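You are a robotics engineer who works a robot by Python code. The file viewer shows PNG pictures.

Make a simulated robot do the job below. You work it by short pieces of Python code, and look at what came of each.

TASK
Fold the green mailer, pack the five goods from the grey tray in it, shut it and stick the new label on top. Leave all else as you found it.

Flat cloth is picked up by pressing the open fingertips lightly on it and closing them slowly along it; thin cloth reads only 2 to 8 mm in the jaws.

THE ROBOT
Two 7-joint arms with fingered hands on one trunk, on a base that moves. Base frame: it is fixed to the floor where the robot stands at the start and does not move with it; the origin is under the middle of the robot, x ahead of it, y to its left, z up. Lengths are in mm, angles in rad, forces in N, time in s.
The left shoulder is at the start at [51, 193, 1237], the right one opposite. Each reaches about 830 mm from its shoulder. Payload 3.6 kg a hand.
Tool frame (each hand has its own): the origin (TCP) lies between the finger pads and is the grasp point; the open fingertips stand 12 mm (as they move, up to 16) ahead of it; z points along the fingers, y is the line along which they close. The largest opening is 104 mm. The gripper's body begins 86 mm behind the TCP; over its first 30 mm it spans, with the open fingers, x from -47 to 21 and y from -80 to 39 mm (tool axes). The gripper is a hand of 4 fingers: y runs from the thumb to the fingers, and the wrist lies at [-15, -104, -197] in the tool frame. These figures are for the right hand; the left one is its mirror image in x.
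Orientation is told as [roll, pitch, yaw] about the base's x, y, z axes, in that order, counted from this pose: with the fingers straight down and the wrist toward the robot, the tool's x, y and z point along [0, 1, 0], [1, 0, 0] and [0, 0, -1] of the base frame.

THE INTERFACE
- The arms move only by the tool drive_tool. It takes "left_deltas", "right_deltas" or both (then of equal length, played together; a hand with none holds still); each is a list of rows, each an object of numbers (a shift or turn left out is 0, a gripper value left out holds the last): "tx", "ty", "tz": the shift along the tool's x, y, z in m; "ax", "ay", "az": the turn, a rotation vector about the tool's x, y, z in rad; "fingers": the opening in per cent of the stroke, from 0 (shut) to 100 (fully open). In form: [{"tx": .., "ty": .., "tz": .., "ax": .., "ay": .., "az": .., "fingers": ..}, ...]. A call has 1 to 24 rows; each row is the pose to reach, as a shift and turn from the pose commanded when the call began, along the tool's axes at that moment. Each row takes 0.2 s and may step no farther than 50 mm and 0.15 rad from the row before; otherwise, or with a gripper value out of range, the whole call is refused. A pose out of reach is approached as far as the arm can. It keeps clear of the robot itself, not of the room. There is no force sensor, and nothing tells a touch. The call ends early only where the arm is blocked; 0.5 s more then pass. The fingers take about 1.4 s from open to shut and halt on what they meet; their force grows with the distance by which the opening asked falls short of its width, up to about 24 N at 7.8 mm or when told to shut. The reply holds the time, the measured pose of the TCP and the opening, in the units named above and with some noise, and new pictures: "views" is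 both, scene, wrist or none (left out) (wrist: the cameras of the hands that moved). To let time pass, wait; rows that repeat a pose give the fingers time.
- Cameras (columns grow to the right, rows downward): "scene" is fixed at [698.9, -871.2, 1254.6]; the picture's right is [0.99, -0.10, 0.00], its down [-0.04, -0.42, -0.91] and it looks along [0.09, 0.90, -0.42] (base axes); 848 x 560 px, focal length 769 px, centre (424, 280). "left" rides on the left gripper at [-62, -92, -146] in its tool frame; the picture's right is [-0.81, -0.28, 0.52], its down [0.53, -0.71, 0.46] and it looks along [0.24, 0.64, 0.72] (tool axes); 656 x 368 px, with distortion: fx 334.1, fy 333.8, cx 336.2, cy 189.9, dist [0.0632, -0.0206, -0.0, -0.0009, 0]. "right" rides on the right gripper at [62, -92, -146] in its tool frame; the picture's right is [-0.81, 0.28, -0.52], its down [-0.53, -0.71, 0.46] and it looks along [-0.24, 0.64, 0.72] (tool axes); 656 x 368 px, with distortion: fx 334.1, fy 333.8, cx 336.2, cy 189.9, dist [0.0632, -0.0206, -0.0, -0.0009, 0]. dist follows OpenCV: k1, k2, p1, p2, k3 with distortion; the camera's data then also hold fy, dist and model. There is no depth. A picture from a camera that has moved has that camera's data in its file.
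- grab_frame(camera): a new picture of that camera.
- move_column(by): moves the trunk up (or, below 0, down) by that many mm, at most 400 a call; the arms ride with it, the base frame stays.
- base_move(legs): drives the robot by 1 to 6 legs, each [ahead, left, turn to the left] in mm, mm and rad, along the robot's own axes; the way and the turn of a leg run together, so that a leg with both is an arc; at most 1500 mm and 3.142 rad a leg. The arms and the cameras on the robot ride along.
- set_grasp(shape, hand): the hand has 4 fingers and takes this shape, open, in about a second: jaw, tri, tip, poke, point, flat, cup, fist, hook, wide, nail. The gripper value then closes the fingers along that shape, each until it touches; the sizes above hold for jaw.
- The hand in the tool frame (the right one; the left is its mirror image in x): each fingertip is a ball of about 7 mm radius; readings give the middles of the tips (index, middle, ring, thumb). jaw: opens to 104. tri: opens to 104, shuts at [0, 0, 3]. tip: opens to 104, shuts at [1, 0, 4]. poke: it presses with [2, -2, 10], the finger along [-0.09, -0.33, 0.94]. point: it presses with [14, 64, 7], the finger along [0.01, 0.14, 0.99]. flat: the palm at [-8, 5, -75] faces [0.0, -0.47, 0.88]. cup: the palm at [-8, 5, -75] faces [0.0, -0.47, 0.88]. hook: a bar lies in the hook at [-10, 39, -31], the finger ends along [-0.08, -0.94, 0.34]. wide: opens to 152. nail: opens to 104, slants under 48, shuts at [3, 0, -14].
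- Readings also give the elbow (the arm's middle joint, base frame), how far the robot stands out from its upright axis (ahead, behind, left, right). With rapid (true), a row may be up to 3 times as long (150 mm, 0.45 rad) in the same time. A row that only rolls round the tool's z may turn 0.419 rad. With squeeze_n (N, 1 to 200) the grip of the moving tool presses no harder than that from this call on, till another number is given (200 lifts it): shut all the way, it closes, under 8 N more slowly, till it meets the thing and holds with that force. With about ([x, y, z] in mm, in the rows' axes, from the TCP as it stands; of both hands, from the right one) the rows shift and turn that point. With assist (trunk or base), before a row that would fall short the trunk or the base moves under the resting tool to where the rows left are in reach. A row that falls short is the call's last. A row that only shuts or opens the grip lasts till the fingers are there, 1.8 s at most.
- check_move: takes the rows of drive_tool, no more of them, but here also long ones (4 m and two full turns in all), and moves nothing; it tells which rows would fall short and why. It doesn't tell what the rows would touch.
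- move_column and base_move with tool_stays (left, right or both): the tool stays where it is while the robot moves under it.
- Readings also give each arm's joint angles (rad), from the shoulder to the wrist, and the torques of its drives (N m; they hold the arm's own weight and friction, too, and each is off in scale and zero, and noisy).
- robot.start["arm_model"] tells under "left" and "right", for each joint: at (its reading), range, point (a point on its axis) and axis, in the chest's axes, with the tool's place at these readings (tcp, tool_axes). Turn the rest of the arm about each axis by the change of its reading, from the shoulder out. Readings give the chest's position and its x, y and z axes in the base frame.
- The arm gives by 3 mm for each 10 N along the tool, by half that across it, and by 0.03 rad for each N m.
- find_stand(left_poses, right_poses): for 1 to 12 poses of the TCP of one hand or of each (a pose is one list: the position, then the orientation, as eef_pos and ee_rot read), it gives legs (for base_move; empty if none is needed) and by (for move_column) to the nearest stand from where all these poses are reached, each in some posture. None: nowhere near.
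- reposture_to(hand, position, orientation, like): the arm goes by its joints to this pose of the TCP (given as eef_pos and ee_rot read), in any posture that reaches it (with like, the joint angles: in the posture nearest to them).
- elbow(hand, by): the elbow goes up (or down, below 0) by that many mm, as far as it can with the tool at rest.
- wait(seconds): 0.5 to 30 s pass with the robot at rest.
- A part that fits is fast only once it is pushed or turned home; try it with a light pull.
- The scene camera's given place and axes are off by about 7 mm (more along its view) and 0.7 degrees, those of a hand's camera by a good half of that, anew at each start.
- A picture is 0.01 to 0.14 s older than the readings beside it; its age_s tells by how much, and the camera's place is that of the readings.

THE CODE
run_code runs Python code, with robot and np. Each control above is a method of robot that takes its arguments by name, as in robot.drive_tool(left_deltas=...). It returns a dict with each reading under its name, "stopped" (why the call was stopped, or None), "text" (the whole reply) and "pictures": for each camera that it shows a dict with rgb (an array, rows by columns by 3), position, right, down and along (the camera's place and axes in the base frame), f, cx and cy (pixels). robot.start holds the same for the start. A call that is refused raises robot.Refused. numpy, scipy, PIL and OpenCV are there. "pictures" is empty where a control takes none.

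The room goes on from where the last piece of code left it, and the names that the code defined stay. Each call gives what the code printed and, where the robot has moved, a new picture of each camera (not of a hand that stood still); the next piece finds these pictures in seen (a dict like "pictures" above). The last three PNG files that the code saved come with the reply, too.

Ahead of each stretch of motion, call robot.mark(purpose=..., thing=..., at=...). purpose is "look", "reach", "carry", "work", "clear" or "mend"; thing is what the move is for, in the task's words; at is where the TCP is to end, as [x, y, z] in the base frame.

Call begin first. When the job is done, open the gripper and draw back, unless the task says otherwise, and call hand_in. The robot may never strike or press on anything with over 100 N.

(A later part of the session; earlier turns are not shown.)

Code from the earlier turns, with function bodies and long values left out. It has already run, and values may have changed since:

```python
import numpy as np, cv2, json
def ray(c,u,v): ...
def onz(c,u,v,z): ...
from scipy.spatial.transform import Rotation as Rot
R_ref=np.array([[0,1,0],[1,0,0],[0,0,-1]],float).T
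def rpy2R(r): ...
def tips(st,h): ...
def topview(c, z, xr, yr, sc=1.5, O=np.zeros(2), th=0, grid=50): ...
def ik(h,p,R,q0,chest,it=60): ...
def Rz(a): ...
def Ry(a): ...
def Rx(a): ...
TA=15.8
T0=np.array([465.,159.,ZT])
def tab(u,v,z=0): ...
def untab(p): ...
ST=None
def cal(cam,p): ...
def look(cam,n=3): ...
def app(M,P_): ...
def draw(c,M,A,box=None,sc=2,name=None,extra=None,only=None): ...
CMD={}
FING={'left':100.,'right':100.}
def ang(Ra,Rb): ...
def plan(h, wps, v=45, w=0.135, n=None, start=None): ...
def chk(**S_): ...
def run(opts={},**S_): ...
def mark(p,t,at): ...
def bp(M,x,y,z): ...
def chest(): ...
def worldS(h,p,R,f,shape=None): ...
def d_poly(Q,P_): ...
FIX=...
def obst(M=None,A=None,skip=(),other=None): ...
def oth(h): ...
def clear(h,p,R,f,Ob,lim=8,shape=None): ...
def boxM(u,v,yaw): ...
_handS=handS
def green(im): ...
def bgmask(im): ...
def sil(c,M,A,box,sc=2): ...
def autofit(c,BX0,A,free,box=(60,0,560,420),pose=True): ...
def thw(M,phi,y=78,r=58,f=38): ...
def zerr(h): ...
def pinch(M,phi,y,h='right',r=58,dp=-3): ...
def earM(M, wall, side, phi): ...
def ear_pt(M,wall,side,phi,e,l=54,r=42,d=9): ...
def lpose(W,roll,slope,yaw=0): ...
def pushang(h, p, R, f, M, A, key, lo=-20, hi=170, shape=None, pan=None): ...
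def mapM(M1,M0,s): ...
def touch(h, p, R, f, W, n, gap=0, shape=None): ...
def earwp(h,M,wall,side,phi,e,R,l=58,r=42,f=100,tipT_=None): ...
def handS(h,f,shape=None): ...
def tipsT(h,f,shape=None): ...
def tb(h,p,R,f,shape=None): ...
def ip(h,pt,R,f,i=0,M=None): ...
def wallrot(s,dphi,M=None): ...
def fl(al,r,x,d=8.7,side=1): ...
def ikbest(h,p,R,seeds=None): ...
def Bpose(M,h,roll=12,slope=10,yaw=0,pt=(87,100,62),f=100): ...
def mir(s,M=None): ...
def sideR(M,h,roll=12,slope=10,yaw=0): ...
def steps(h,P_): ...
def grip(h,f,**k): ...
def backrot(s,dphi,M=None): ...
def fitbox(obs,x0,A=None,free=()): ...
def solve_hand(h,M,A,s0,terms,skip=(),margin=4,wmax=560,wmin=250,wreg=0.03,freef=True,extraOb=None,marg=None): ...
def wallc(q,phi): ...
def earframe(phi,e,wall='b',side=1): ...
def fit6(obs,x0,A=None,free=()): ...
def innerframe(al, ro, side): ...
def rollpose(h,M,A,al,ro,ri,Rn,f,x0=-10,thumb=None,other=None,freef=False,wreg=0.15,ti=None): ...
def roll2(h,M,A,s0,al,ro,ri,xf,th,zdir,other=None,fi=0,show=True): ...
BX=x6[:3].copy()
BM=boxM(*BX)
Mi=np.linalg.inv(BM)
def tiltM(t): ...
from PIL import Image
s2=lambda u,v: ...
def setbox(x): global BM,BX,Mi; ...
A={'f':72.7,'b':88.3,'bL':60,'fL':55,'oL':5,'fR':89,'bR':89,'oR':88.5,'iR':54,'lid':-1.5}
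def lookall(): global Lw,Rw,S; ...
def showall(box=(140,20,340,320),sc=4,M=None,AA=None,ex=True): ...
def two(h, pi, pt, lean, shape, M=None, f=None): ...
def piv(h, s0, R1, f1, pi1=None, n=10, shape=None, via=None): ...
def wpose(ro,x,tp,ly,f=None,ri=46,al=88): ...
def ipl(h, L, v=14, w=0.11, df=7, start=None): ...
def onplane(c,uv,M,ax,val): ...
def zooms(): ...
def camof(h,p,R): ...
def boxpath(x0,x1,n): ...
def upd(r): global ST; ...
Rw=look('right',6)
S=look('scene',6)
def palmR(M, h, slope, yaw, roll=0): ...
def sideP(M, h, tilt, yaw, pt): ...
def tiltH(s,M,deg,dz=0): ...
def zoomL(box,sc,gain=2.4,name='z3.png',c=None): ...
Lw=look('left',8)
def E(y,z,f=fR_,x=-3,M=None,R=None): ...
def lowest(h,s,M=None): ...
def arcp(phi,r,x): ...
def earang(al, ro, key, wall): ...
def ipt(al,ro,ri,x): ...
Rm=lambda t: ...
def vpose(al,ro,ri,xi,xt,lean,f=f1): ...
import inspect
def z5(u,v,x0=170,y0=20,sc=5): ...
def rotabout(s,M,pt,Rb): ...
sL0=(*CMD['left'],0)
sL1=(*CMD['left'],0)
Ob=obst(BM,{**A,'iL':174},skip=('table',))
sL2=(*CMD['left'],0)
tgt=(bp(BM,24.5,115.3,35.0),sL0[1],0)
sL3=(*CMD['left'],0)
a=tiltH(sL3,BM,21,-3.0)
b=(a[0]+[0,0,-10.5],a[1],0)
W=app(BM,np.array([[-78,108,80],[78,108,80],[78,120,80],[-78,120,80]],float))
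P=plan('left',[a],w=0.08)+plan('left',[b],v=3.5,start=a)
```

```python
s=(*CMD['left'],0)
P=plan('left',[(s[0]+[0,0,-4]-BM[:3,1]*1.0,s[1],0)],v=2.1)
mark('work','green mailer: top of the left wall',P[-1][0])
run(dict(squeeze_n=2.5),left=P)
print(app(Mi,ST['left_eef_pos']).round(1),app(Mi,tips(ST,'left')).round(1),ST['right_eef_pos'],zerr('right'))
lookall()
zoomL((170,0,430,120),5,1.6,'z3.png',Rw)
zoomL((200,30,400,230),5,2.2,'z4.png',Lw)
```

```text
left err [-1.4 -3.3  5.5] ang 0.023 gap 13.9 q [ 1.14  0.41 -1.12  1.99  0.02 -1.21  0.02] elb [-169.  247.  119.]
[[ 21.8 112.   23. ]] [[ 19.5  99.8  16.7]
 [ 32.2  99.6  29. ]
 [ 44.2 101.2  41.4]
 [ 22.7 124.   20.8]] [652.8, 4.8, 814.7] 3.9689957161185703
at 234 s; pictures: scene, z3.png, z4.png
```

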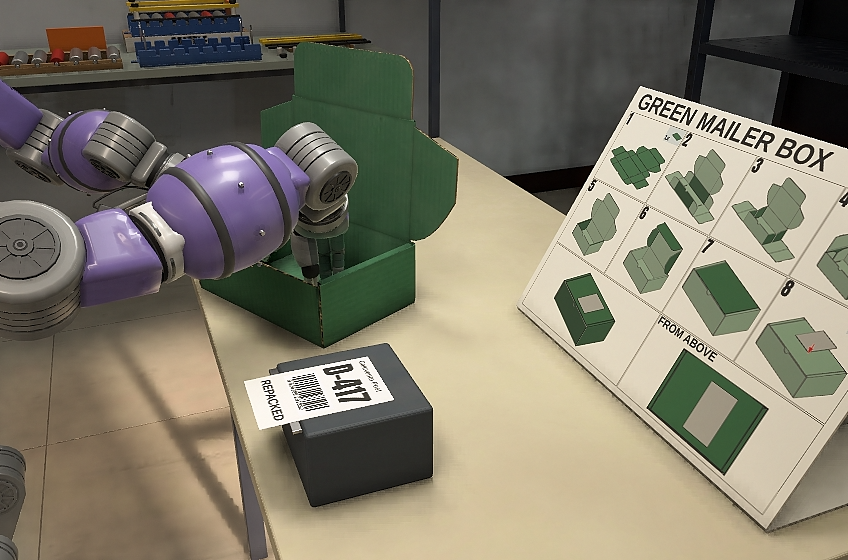

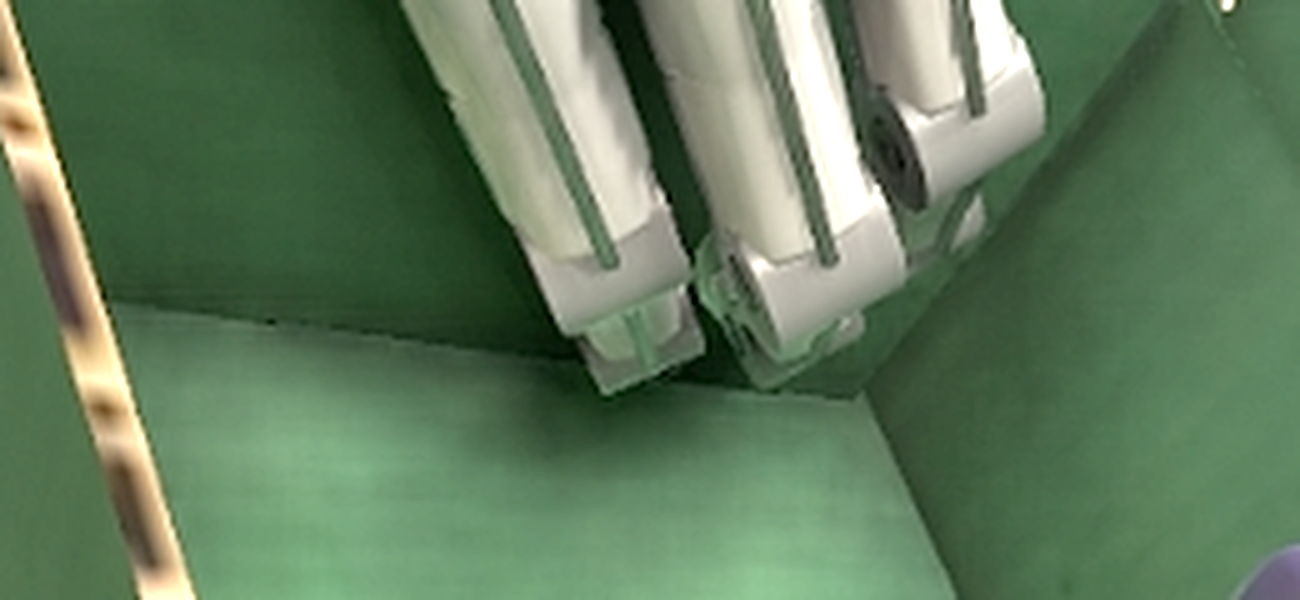

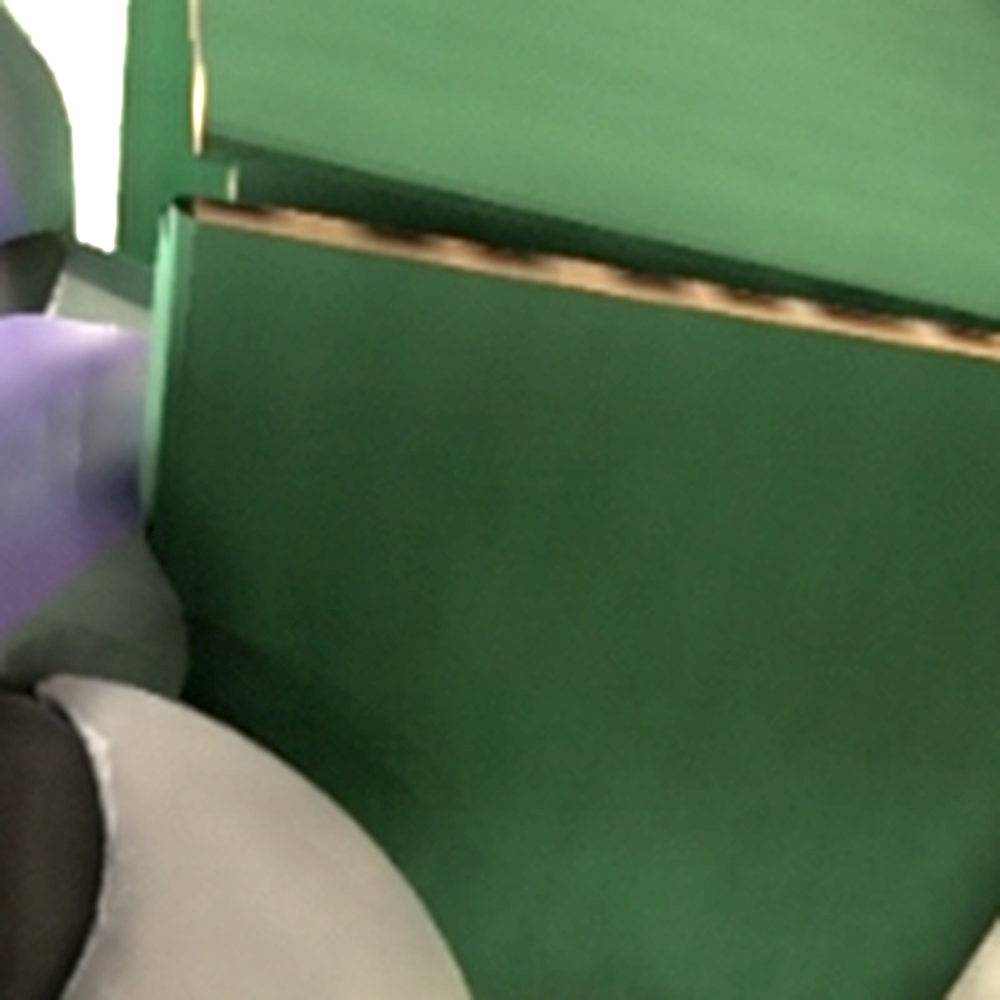

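```python
st0=robot.start
print({k:v for k,v in st0.items() if k not in('pictures','text','arm_model')})
print(st0['pictures'].keys())
c0=cal('scene',dict(st0['pictures']['scene']))
x0,y0,x1,y1=170,120,470,210
Image.fromarray(cv2.resize(c0['rgb'][y0:y1,x0:x1],None,fx=5,fy=5,interpolation=cv2.INTER_LANCZOS4)).save('t0.png')
for uv in [(231,163),(237,174),(305,162),(389,154),(400,165)]: print(uv,untab(onz(c0,*uv,T0[2]+12)).round())
print(FIX)
```

```text
{'stopped': None, 'time': 0.0, 'left_eef_pos': [359.0, 262.0, 937.5], 'left_ee_rot': [0.001, 0.001, -0.001], 'left_finger_gap': 104.1, 'left_shape': 'jaw', 'left_fingertips': [[-5.7, 57.8, 3.0], [11.1, 58.8, 3.2], [27.3, 60.8, 0.2], [0.2, -59.2, 2.1]], 'left_joint angles': [0.204, 0.422, 0.227, 2.51, 0.459, -1.698, 0.213], 'left_joint torques': [4.16, 4.21, 2.45, 3.13, -0.11, 0.59, 0.05], 'left_elbow': [31.7, 328.1, 956.3], 'right_eef_pos': [418.5, -38.0, 965.2], 'right_ee_rot': [0.0, 0.0, 0.0], 'right_finger_gap': 103.4, 'right_shape': 'jaw', 'right_fingertips': [[5.5, 58.9, 3.2], [-11.8, 59.7, 4.1], [-28.3, 58.8, -0.1], [0.1, -58.6, 2.0]], 'right_joint angles': [0.749, 0.115, -0.632, 2.271, -0.073, -1.984, 0.609], 'right_joint torques': [8.14, -2.76, 2.35, 7.79, -0.38, 0.79, -0.06], 'right_elbow': [188.3, -213.6, 957.1], 'trunk travel left (down, up)': [-465.0, 72.0], 'robot x, y, heading': [4.9, -2.6, -0.001], 'stands out': [495.0, 260.0, 394.0, 284.0], 'chest position': [32.6, 0.2, 1244.4], 'chest axes': [[0.932, 0.0, -0.3624], [0.0, 1.0, 0.0], [0.3624, 0.0, 0.932]]}
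dict_keys(['scene', 'right', 'left'])
(231, 163) [127. 419.  12.]
(237, 174) [126. 344.  12.]
(305, 162) [262. 372.  12.]
(389, 154) [431. 363.  12.]
(400, 165) [426. 284.  12.]
{'table': ((0, -900, -30), (590, 500, 0)), 'printer': ((0, -570, 0), (155, -432, 92)), 'tray': ((52, 248, 0), (520, 465, 18)), 'board': ((365, -730, 0), (560, -300, 330))}
at 234 s; pictures: t0.png
```

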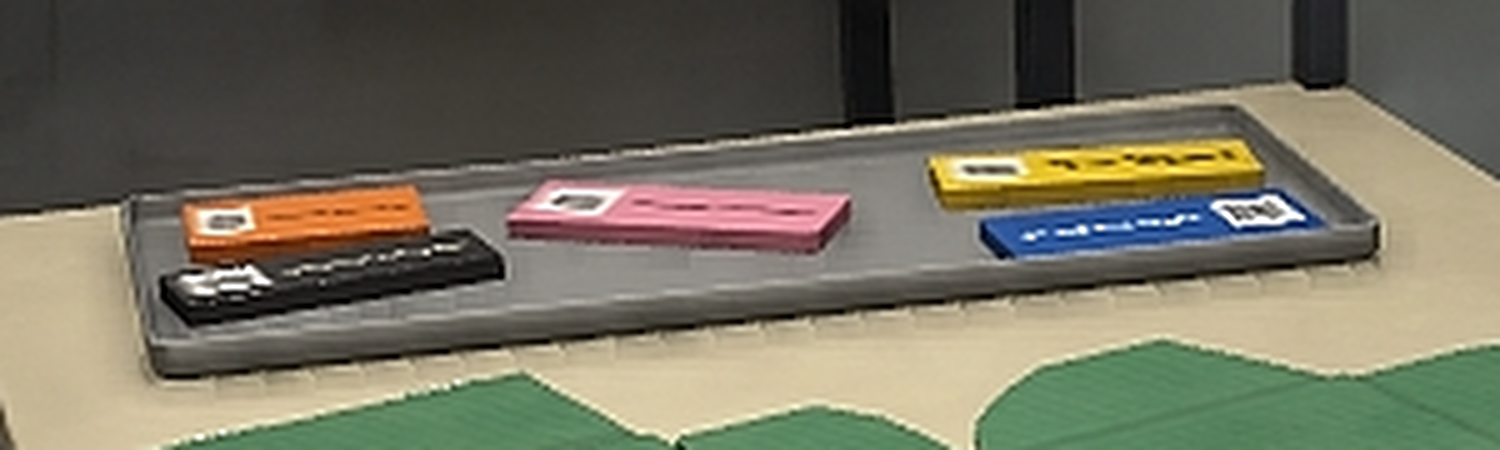

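```python
cl0=cal('left',dict(st0['pictures']['left']))
Image.fromarray(cv2.resize(cl0['rgb'],None,fx=2,fy=2,interpolation=cv2.INTER_CUBIC)).save('l.png')
a=topview(c0,T0[2]+15,(20,560),(220,500),2,T0[:2],np.radians(TA));b=topview(cl0,T0[2]+15,(20,560),(220,500),2,T0[:2],np.radians(TA))
Image.fromarray(np.hstack([a,b])).save('t1.png')
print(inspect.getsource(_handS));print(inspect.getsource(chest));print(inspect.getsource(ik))
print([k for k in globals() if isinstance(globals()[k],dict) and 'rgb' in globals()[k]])
```

```text
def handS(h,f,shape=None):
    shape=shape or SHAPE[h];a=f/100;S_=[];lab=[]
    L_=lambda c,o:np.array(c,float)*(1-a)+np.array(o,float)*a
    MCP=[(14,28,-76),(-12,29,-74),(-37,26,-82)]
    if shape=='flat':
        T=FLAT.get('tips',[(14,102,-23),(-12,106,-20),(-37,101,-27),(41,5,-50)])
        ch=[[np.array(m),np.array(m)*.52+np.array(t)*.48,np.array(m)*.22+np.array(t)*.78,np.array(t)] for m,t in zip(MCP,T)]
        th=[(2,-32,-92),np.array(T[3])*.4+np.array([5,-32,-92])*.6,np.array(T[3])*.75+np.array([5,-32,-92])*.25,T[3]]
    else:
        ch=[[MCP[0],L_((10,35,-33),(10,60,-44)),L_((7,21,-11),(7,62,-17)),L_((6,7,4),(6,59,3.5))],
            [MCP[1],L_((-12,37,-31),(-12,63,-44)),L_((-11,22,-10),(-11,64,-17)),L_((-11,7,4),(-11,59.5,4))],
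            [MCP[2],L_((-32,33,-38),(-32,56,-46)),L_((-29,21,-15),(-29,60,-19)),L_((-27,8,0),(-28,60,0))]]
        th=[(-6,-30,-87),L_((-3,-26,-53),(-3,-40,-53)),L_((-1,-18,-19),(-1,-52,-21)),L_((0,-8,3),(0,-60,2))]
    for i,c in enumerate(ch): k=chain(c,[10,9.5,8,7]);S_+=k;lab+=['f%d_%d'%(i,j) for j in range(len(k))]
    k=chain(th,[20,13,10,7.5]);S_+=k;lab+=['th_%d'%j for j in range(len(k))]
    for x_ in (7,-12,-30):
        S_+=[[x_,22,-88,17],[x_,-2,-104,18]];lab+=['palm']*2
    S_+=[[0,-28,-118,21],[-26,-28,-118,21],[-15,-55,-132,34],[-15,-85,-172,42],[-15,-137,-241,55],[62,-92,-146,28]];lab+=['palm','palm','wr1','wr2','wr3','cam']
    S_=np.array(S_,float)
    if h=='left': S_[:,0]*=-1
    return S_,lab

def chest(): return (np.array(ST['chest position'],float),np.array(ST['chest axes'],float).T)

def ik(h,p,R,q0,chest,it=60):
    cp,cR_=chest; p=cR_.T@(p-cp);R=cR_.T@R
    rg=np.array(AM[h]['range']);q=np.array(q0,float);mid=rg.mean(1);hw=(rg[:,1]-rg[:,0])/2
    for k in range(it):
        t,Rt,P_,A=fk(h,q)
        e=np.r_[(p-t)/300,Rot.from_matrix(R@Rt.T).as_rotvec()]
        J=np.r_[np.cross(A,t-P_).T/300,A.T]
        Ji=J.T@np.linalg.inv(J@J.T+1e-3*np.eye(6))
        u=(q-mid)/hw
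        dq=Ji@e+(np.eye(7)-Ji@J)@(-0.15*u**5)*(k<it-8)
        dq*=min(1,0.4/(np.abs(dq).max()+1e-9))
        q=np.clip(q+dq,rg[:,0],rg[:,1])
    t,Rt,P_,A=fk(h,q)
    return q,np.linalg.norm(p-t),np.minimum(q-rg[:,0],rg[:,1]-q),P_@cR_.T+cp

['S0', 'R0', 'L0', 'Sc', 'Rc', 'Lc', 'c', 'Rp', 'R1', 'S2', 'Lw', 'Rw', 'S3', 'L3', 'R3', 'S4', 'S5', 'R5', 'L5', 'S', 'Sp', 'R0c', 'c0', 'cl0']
at 234 s; pictures: l.png, t1.png
```

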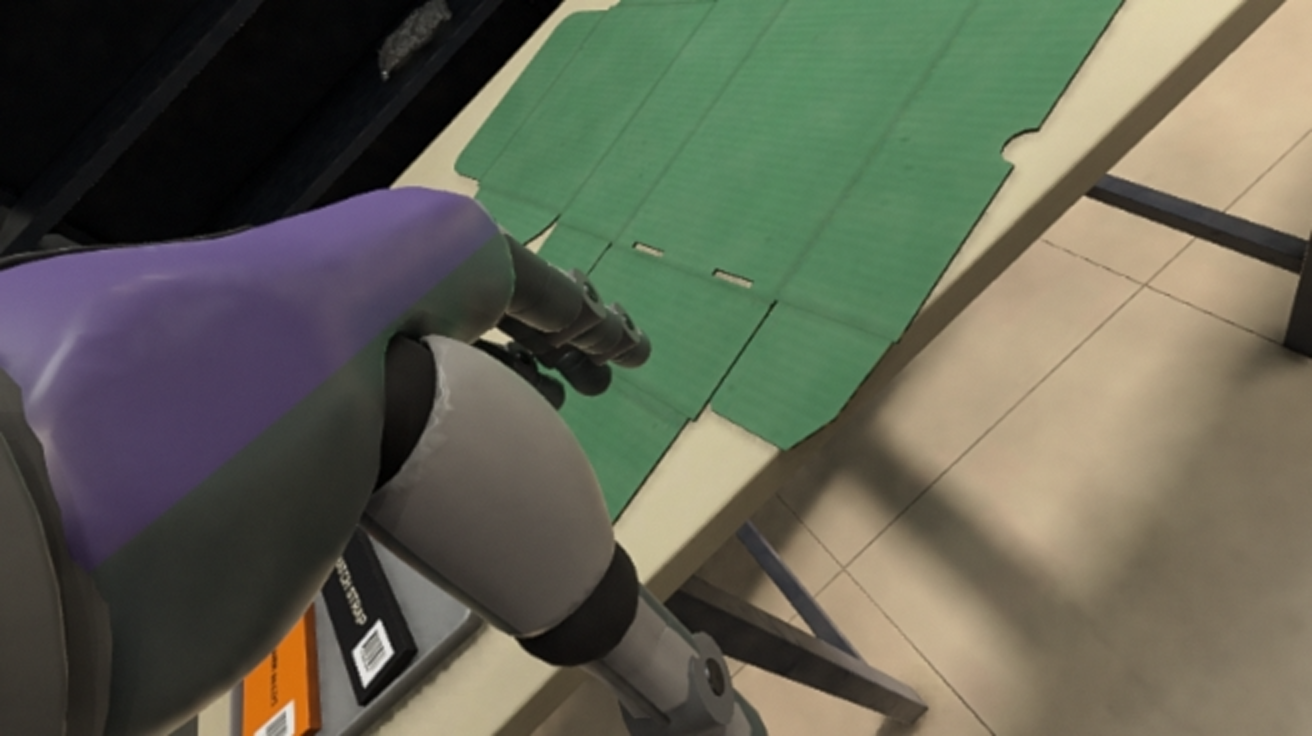

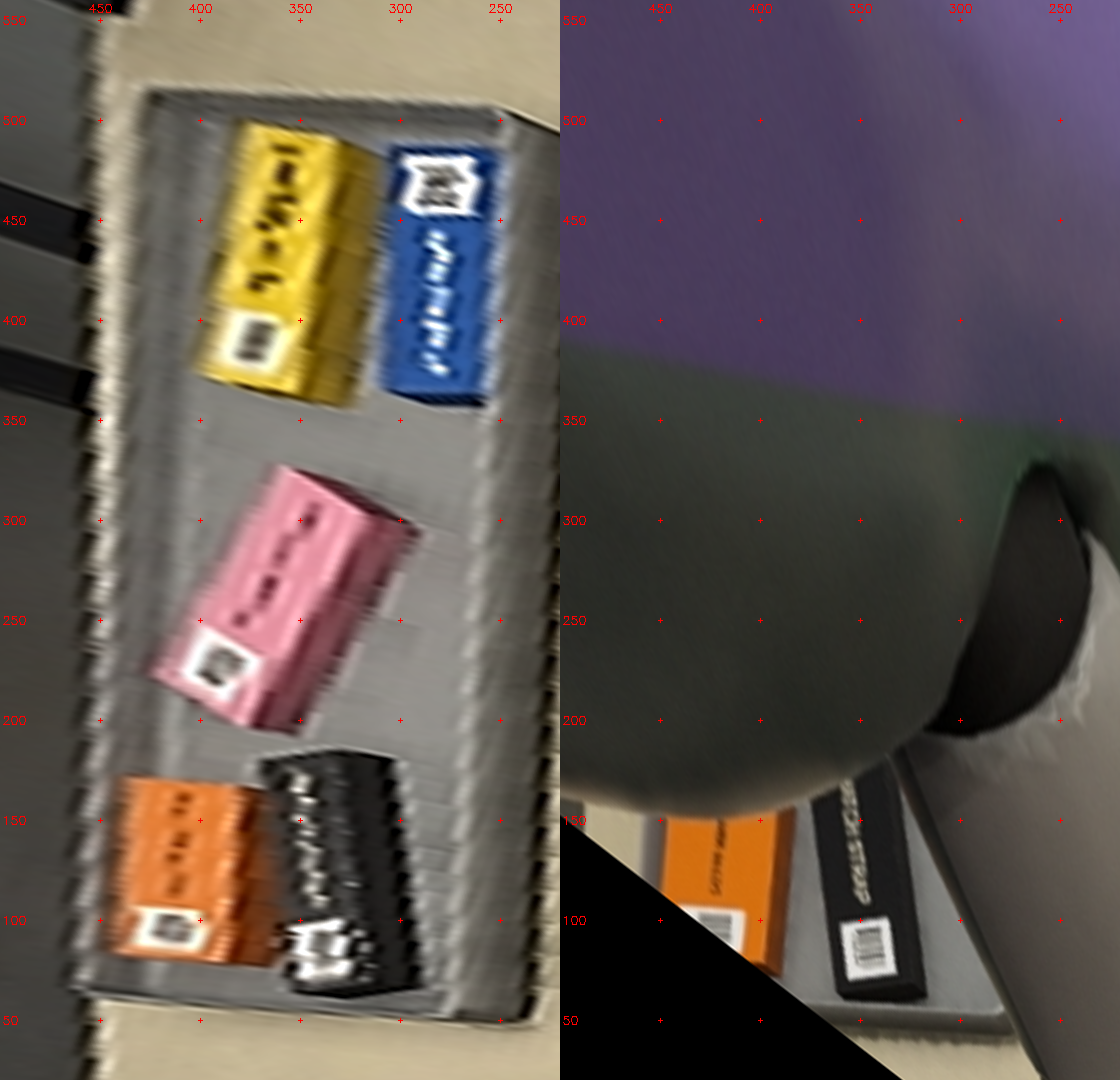

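```python
for vv in (-54,-130,-200):
    o,d=ray(S,27,470);o2=untab(o);d2=Rz(-TA)@d;print(vv,(o2+d2*(vv-o2[1])/d2[1]).round())
Image.fromarray(cv2.resize(S['rgb'][300:560,0:300],None,fx=3,fy=3,interpolation=cv2.INTER_CUBIC)).save('z3.png')
print(untab([64.5,1,0]),np.degrees(.274))
def R2rpy(R): return Rot.from_matrix(R@R_ref.T).as_euler('xyz')
print(R2rpy(rpy2R(ST['left_ee_rot'])),ST['left_ee_rot'])
TM=boxM(0,0,0)
def gp(u,v,hd,tilt,z=8,sgn=-1): 
    R=Rz(TA+hd)@Ry(-tilt)@Rz(90*sgn)@R_ref
    return tab(u,v,z),R
for tilt in (10,20,30):
  for sgn in (-1,1):
    L=[gp(434,365,-10,tilt,sgn=sgn),gp(425,285,0,tilt,sgn=sgn),gp(125,423,0,tilt,sgn=sgn),gp(260,370,-32,tilt,sgn=sgn)]
    r=robot.find_stand(left_poses=[list(map(float,np.r_[p,R2rpy(R)])) for p,R in L])
    print(tilt,sgn,r['text'] if isinstance(r,dict) else r)
```

```text
-54 [-259.  -54. -257.]
-130 [-244. -130. -204.]
-200 [-230. -200. -155.]
[-428.38858544  -42.98220404 -799.63100428] 15.699043586584558
[ 0.704 -0.072 -0.781] [0.704, -0.072, -0.781]
10 -1 legs: [[375.0, 0.0, 0.0], [0.0, 0.0, -0.262]]
by: -100.0
10 1 legs: [[300.0, 0.0, 0.0]]
by: 0.0
20 -1 legs: [[375.0, 0.0, 0.0], [0.0, 0.0, -0.262]]
by: -100.0
20 1 legs: [[300.0, 0.0, 0.0]]
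by: 0.0
30 -1 legs: [[375.0, 0.0, 0.0]]
by: 0.0
30 1 legs: [[225.0, 75.0, 0.0]]
by: 0.0
at 234 s; pictures: scene, z3.png
```

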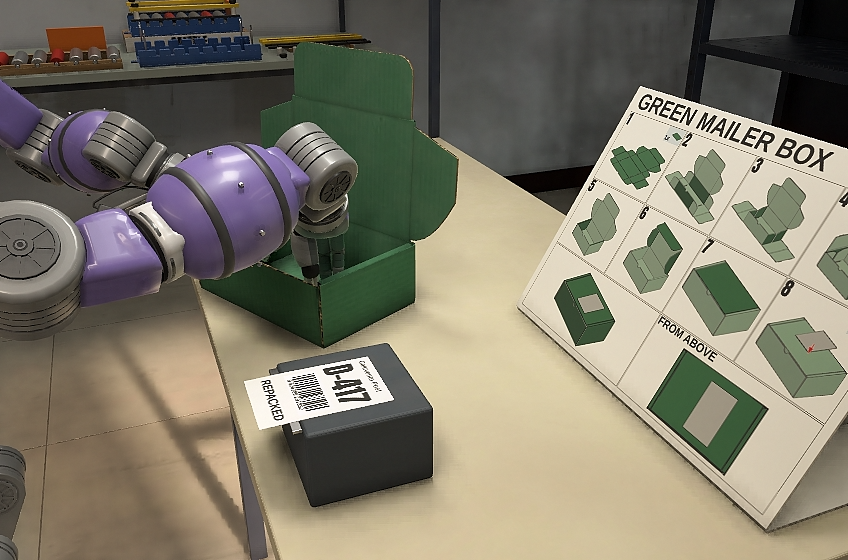

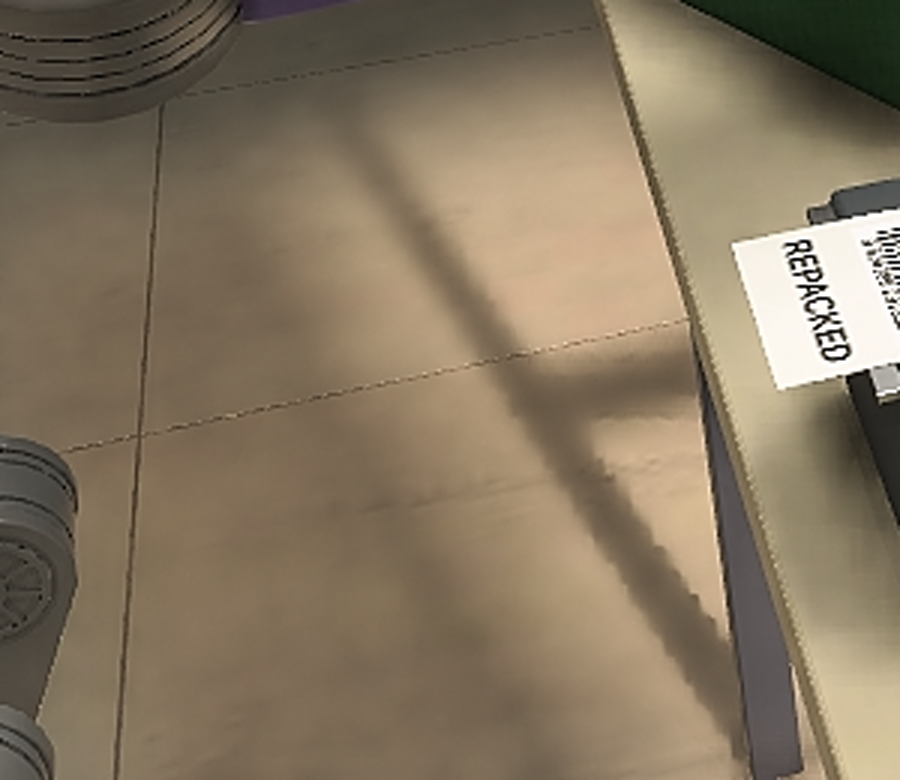

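```python
sL=(*CMD['left'],0);sR=(*CMD['right'],FING['right'])
# clearance of the final arrangement
dB=Rz(TA)@np.array([190,110,0.])
M1=boxM(300,30,0)
for h,s in (('left',sL),('right',sR)):
    T=M1@Mi;p=app(T,s[0])[0];R=T[:3,:3]@s[1]
    print(h,untab(p).round(),ikbest(h,p-dB,R,[ST[h+'_joint angles']]),clear(h,p,R,s[2],obst(),40))
```

```text
left [324. 144.  19.] [ 1.33  0.83 -1.2   1.86  0.86 -0.55 -0.69] e0/0.00 m0.66 j4 W367 elb[-177.  361.  202.] W561 table:f0_9 5, tray:cam 37
right [295.  -3.  11.] [ 1.27  0.63 -0.92  1.77  0.93 -1.12  0.04] e0/0.00 m0.75 j4 W390 elb[-161. -400.  170.] W589 table:f1_9 0
at 234 s; pictures: none, as the robot has not moved
```

```python
mark('carry','green mailer',sL[0]+dB)
pL=plan('left',[(sL[0]+[0,0,6.5]-BM[:3,1]*1.5,sL[1],0)],n=2);pR=plan('right',[(sR[0]+[0,0,1.3],sR[1],sR[2])],n=2)
run(dict(squeeze_n=12),left=pL,right=pR)
old={k:ST[k] for k in ('robot x, y, heading','left_eef_pos','right_eef_pos')};oldC=dict(CMD)
r=upd(robot.base_move(legs=[[190,110,0]]))
print(r['stopped'],r['time'],old,{k:ST[k] for k in old},ST['left_finger_gap'],ST['chest position'])
```

```text
left err [-2.1 -1.   1. ] ang 0.017 gap 12.0 q [ 1.14  0.4  -1.12  1.99  0.02 -1.23  0.01] elb [-166.  250.  120.]
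right err [ 2.8 -1.1  2.4] ang 0.009 gap 42.5 q [ 1.3   0.6  -0.67  1.37  1.37 -1.33 -0.9 ] elb [-153. -398.  175.]
None 236.5 {'robot x, y, heading': [64.5, 1.0, 0.274], 'left_eef_pos': [571.3, 130.5, 825.9], 'right_eef_pos': [653.1, 4.6, 814.4]} {'robot x, y, heading': [217.3, 156.2, 0.278], 'left_eef_pos': [724.2, 287.3, 824.6], 'right_eef_pos': [803.9, 161.2, 814.7]} 10.3 [271.2, 174.2, 1161.0]
at 236 s; pictures: scene, right, left
```

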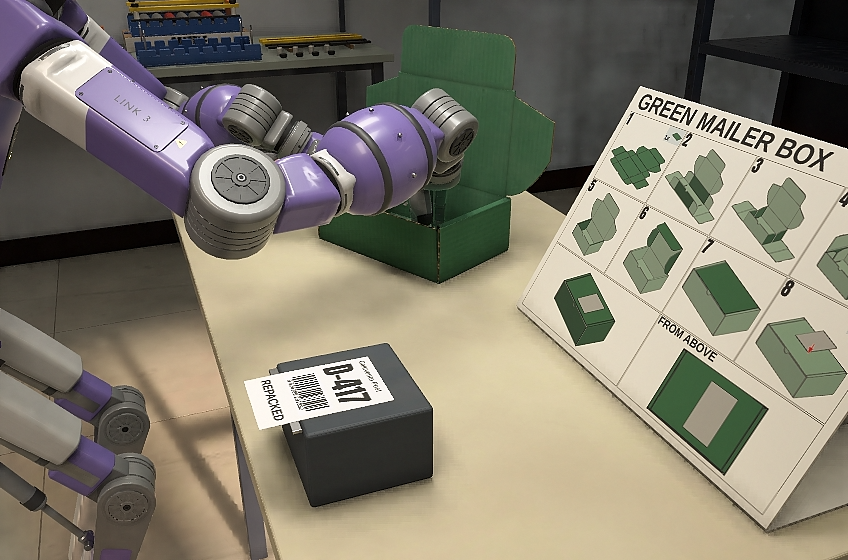

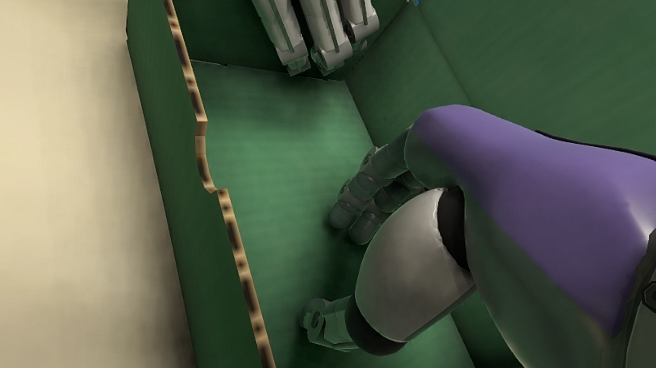

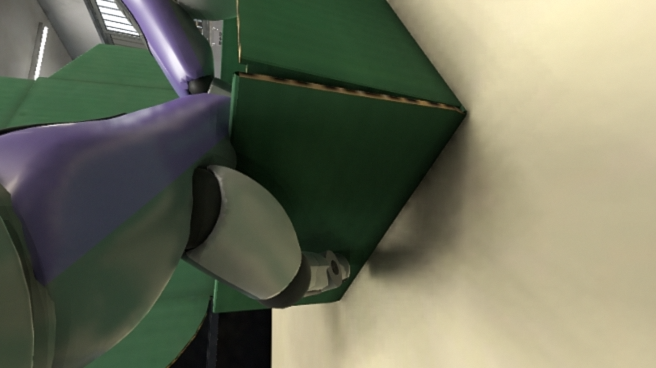

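```python
def baseT(a):
    T=np.eye(4);T[:3,:3]=Rz(np.degrees(a[2]));T[:2,3]=a[:2];return T
Tb=baseT(ST['robot x, y, heading'])@np.linalg.inv(baseT(old['robot x, y, heading']))
for h in ('left','right'):
    CMD[h]=(app(Tb,oldC[h][0])[0],Tb[:3,:3]@oldC[h][1]);print(h,Rz(-TA)@(np.array(ST[h+'_eef_pos'])-CMD[h][0]),ang(CMD[h][1],rpy2R(ST[h+'_ee_rot'])))
M_=Tb@BM;c_=untab(M_[:3,3]);setbox([c_[0]+1,c_[1]-3,27.2]);print(BX)
A.update(iL=180,oL=90,b=85,f=85.5,lid=1)
lookall()
draw(S,BM,A,(300,10,570,300),3,'s.png');draw(Rw,BM,A,None,2,'r.png');draw(Lw,BM,A,None,2,'l.png')
```

```text
left [-1.60923339 -1.58271147 -0.33100428] 0.014827518656117868
right [ 0.67747994 -1.50707231  2.66899572] 0.010989139375065604
[316.77643851 -60.04964858  27.2       ]
at 236 s; pictures: s.png, r.png, l.png
```

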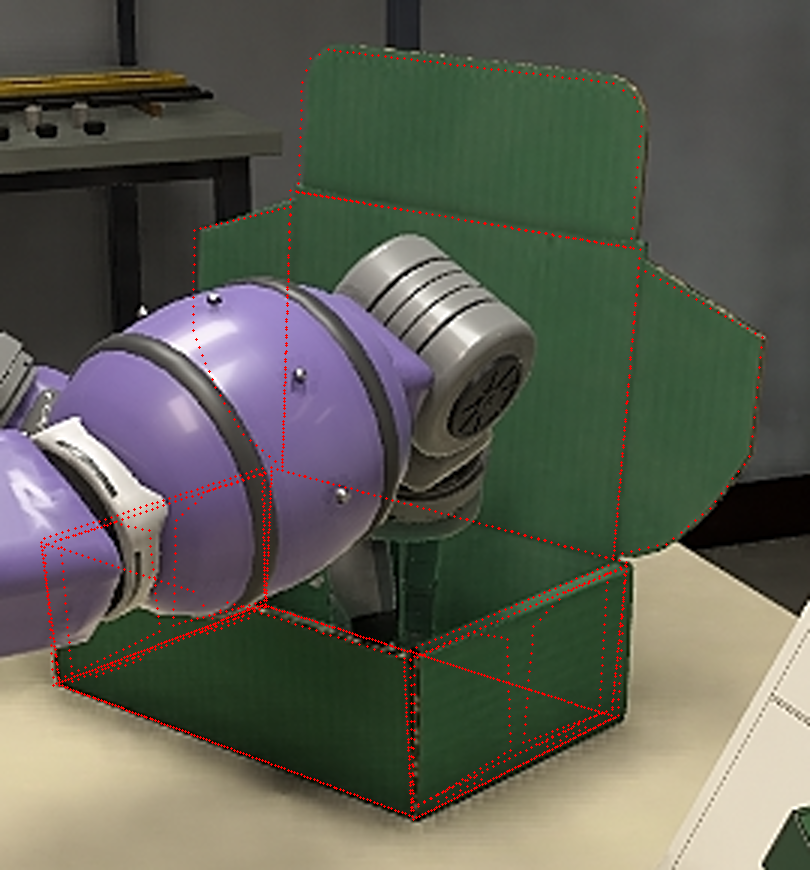

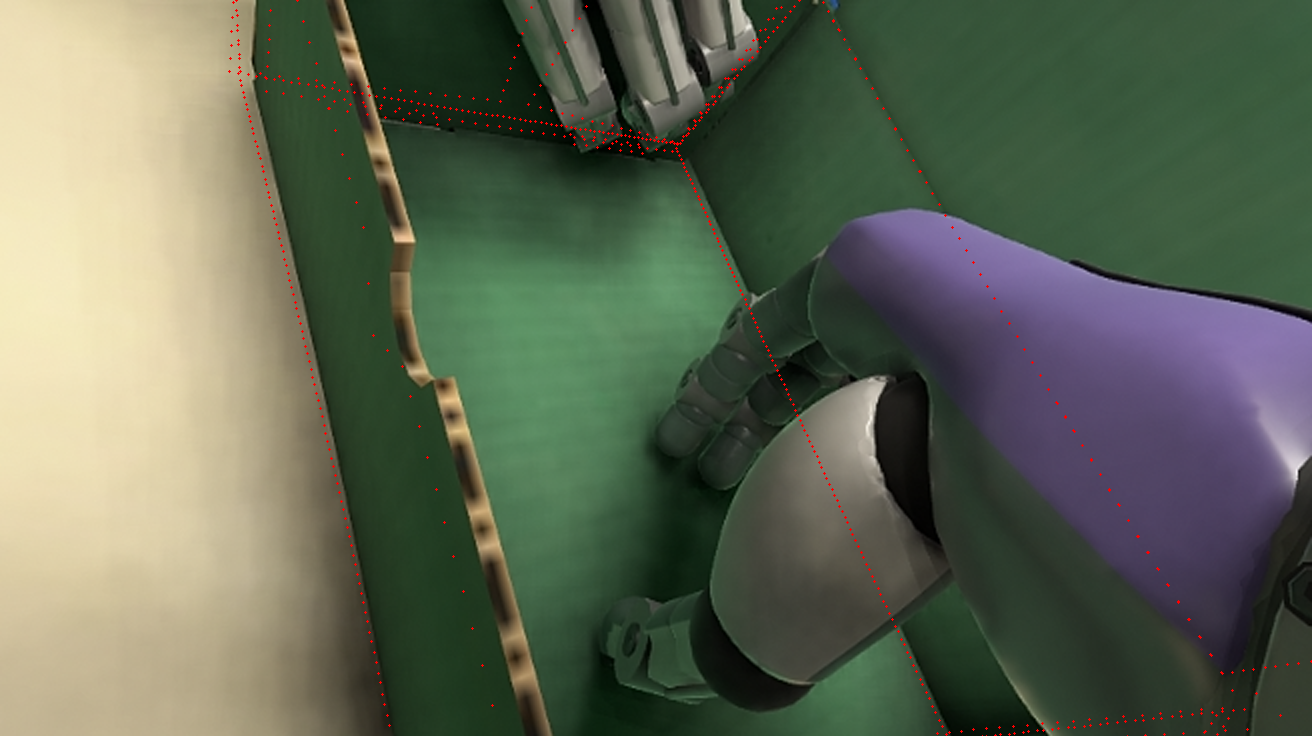

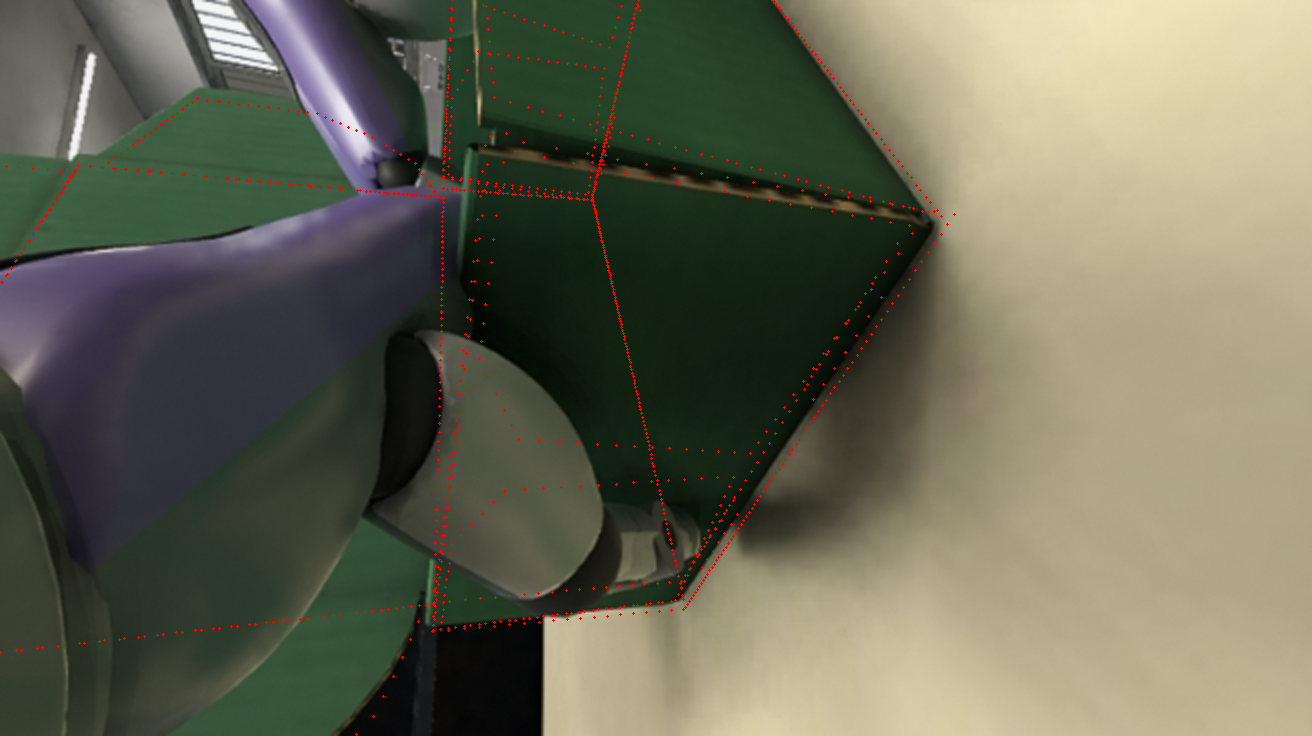

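```python
Rw=look('right',8)
zoomL((170,20,370,110),7,2.2,'z3.png',Rw)
Lw=look('left',6)
zoomL((200,30,300,130),8,2.2,'z4.png',Lw)
```

```text
at 236 s; pictures: z3.png, z4.png
```

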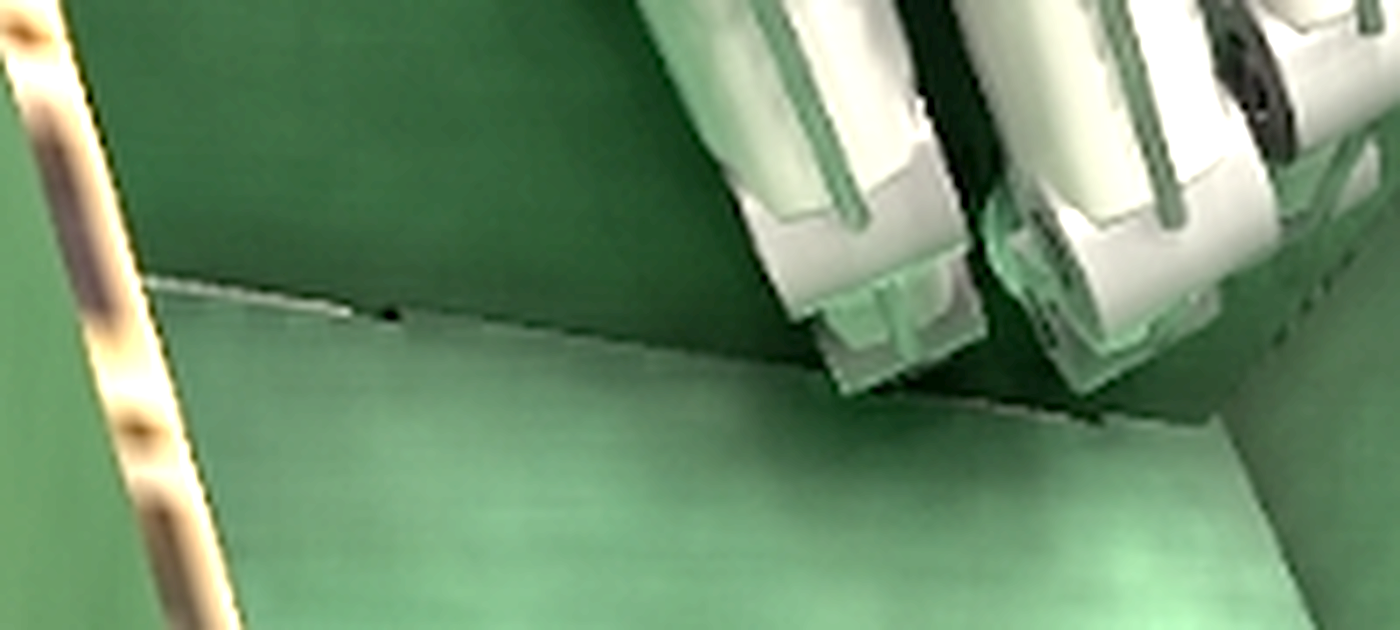

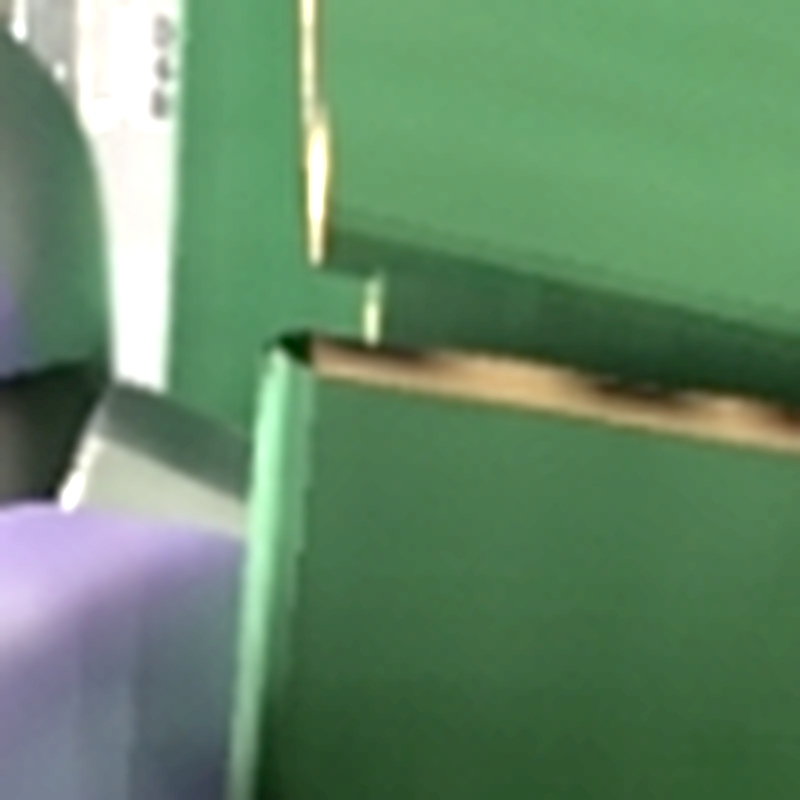

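```python
sL=(*CMD['left'],0);sR=(*CMD['right'],FING['right'])
X1=np.array([298,30,-1.0]);Ms=boxpath(BX,X1,8)
pL=[mapM(M,BM,sL) for M in Ms];pR=[mapM(M,BM,sR) for M in Ms]
print(steps('left',pL),steps('right',pR));chk(left=pL,right=pR)
mark('carry','green mailer',pL[-1][0])
run(left=pL,right=pR)
setbox([298,30,0])
lookall()
draw(S,BM,A,(300,10,570,300),3,'s.png');draw(Rw,BM,A,None,2,'r.png');draw(Lw,BM,A,None,2,'l.png')
```

```text
(np.float64(13.8), np.float64(0.062)) (np.float64(12.3), np.float64(0.062))
8 rows: every row is in reach
left fingertips at the last pose, as now bent (base frame): [[738.0, 375.0, 818.0], [751.0, 378.0, 830.0], [761.0, 381.0, 842.0], [736.0, 396.0, 822.0]]
right fingertips at the last pose, as now bent (base frame): [[757.0, 268.0, 810.0], [771.0, 258.0, 810.0], [785.0, 251.0, 814.0], [734.0, 213.0, 811.0]]
left err [-0.9 -1.5  0.6] ang 0.017 gap 9.8 q [ 1.43  0.85 -1.3   1.86  0.92 -0.51 -0.68] elb [ 24. 476. 225.]
right err [ 4.3 -0.8  2.7] ang 0.011 gap 43.2 q [ 1.15  0.53 -0.73  1.79  0.83 -1.25 -0.02] elb [  20. -268.  141.]
at 239 s; pictures: scene, right, left, s.png, r.png, l.png
```

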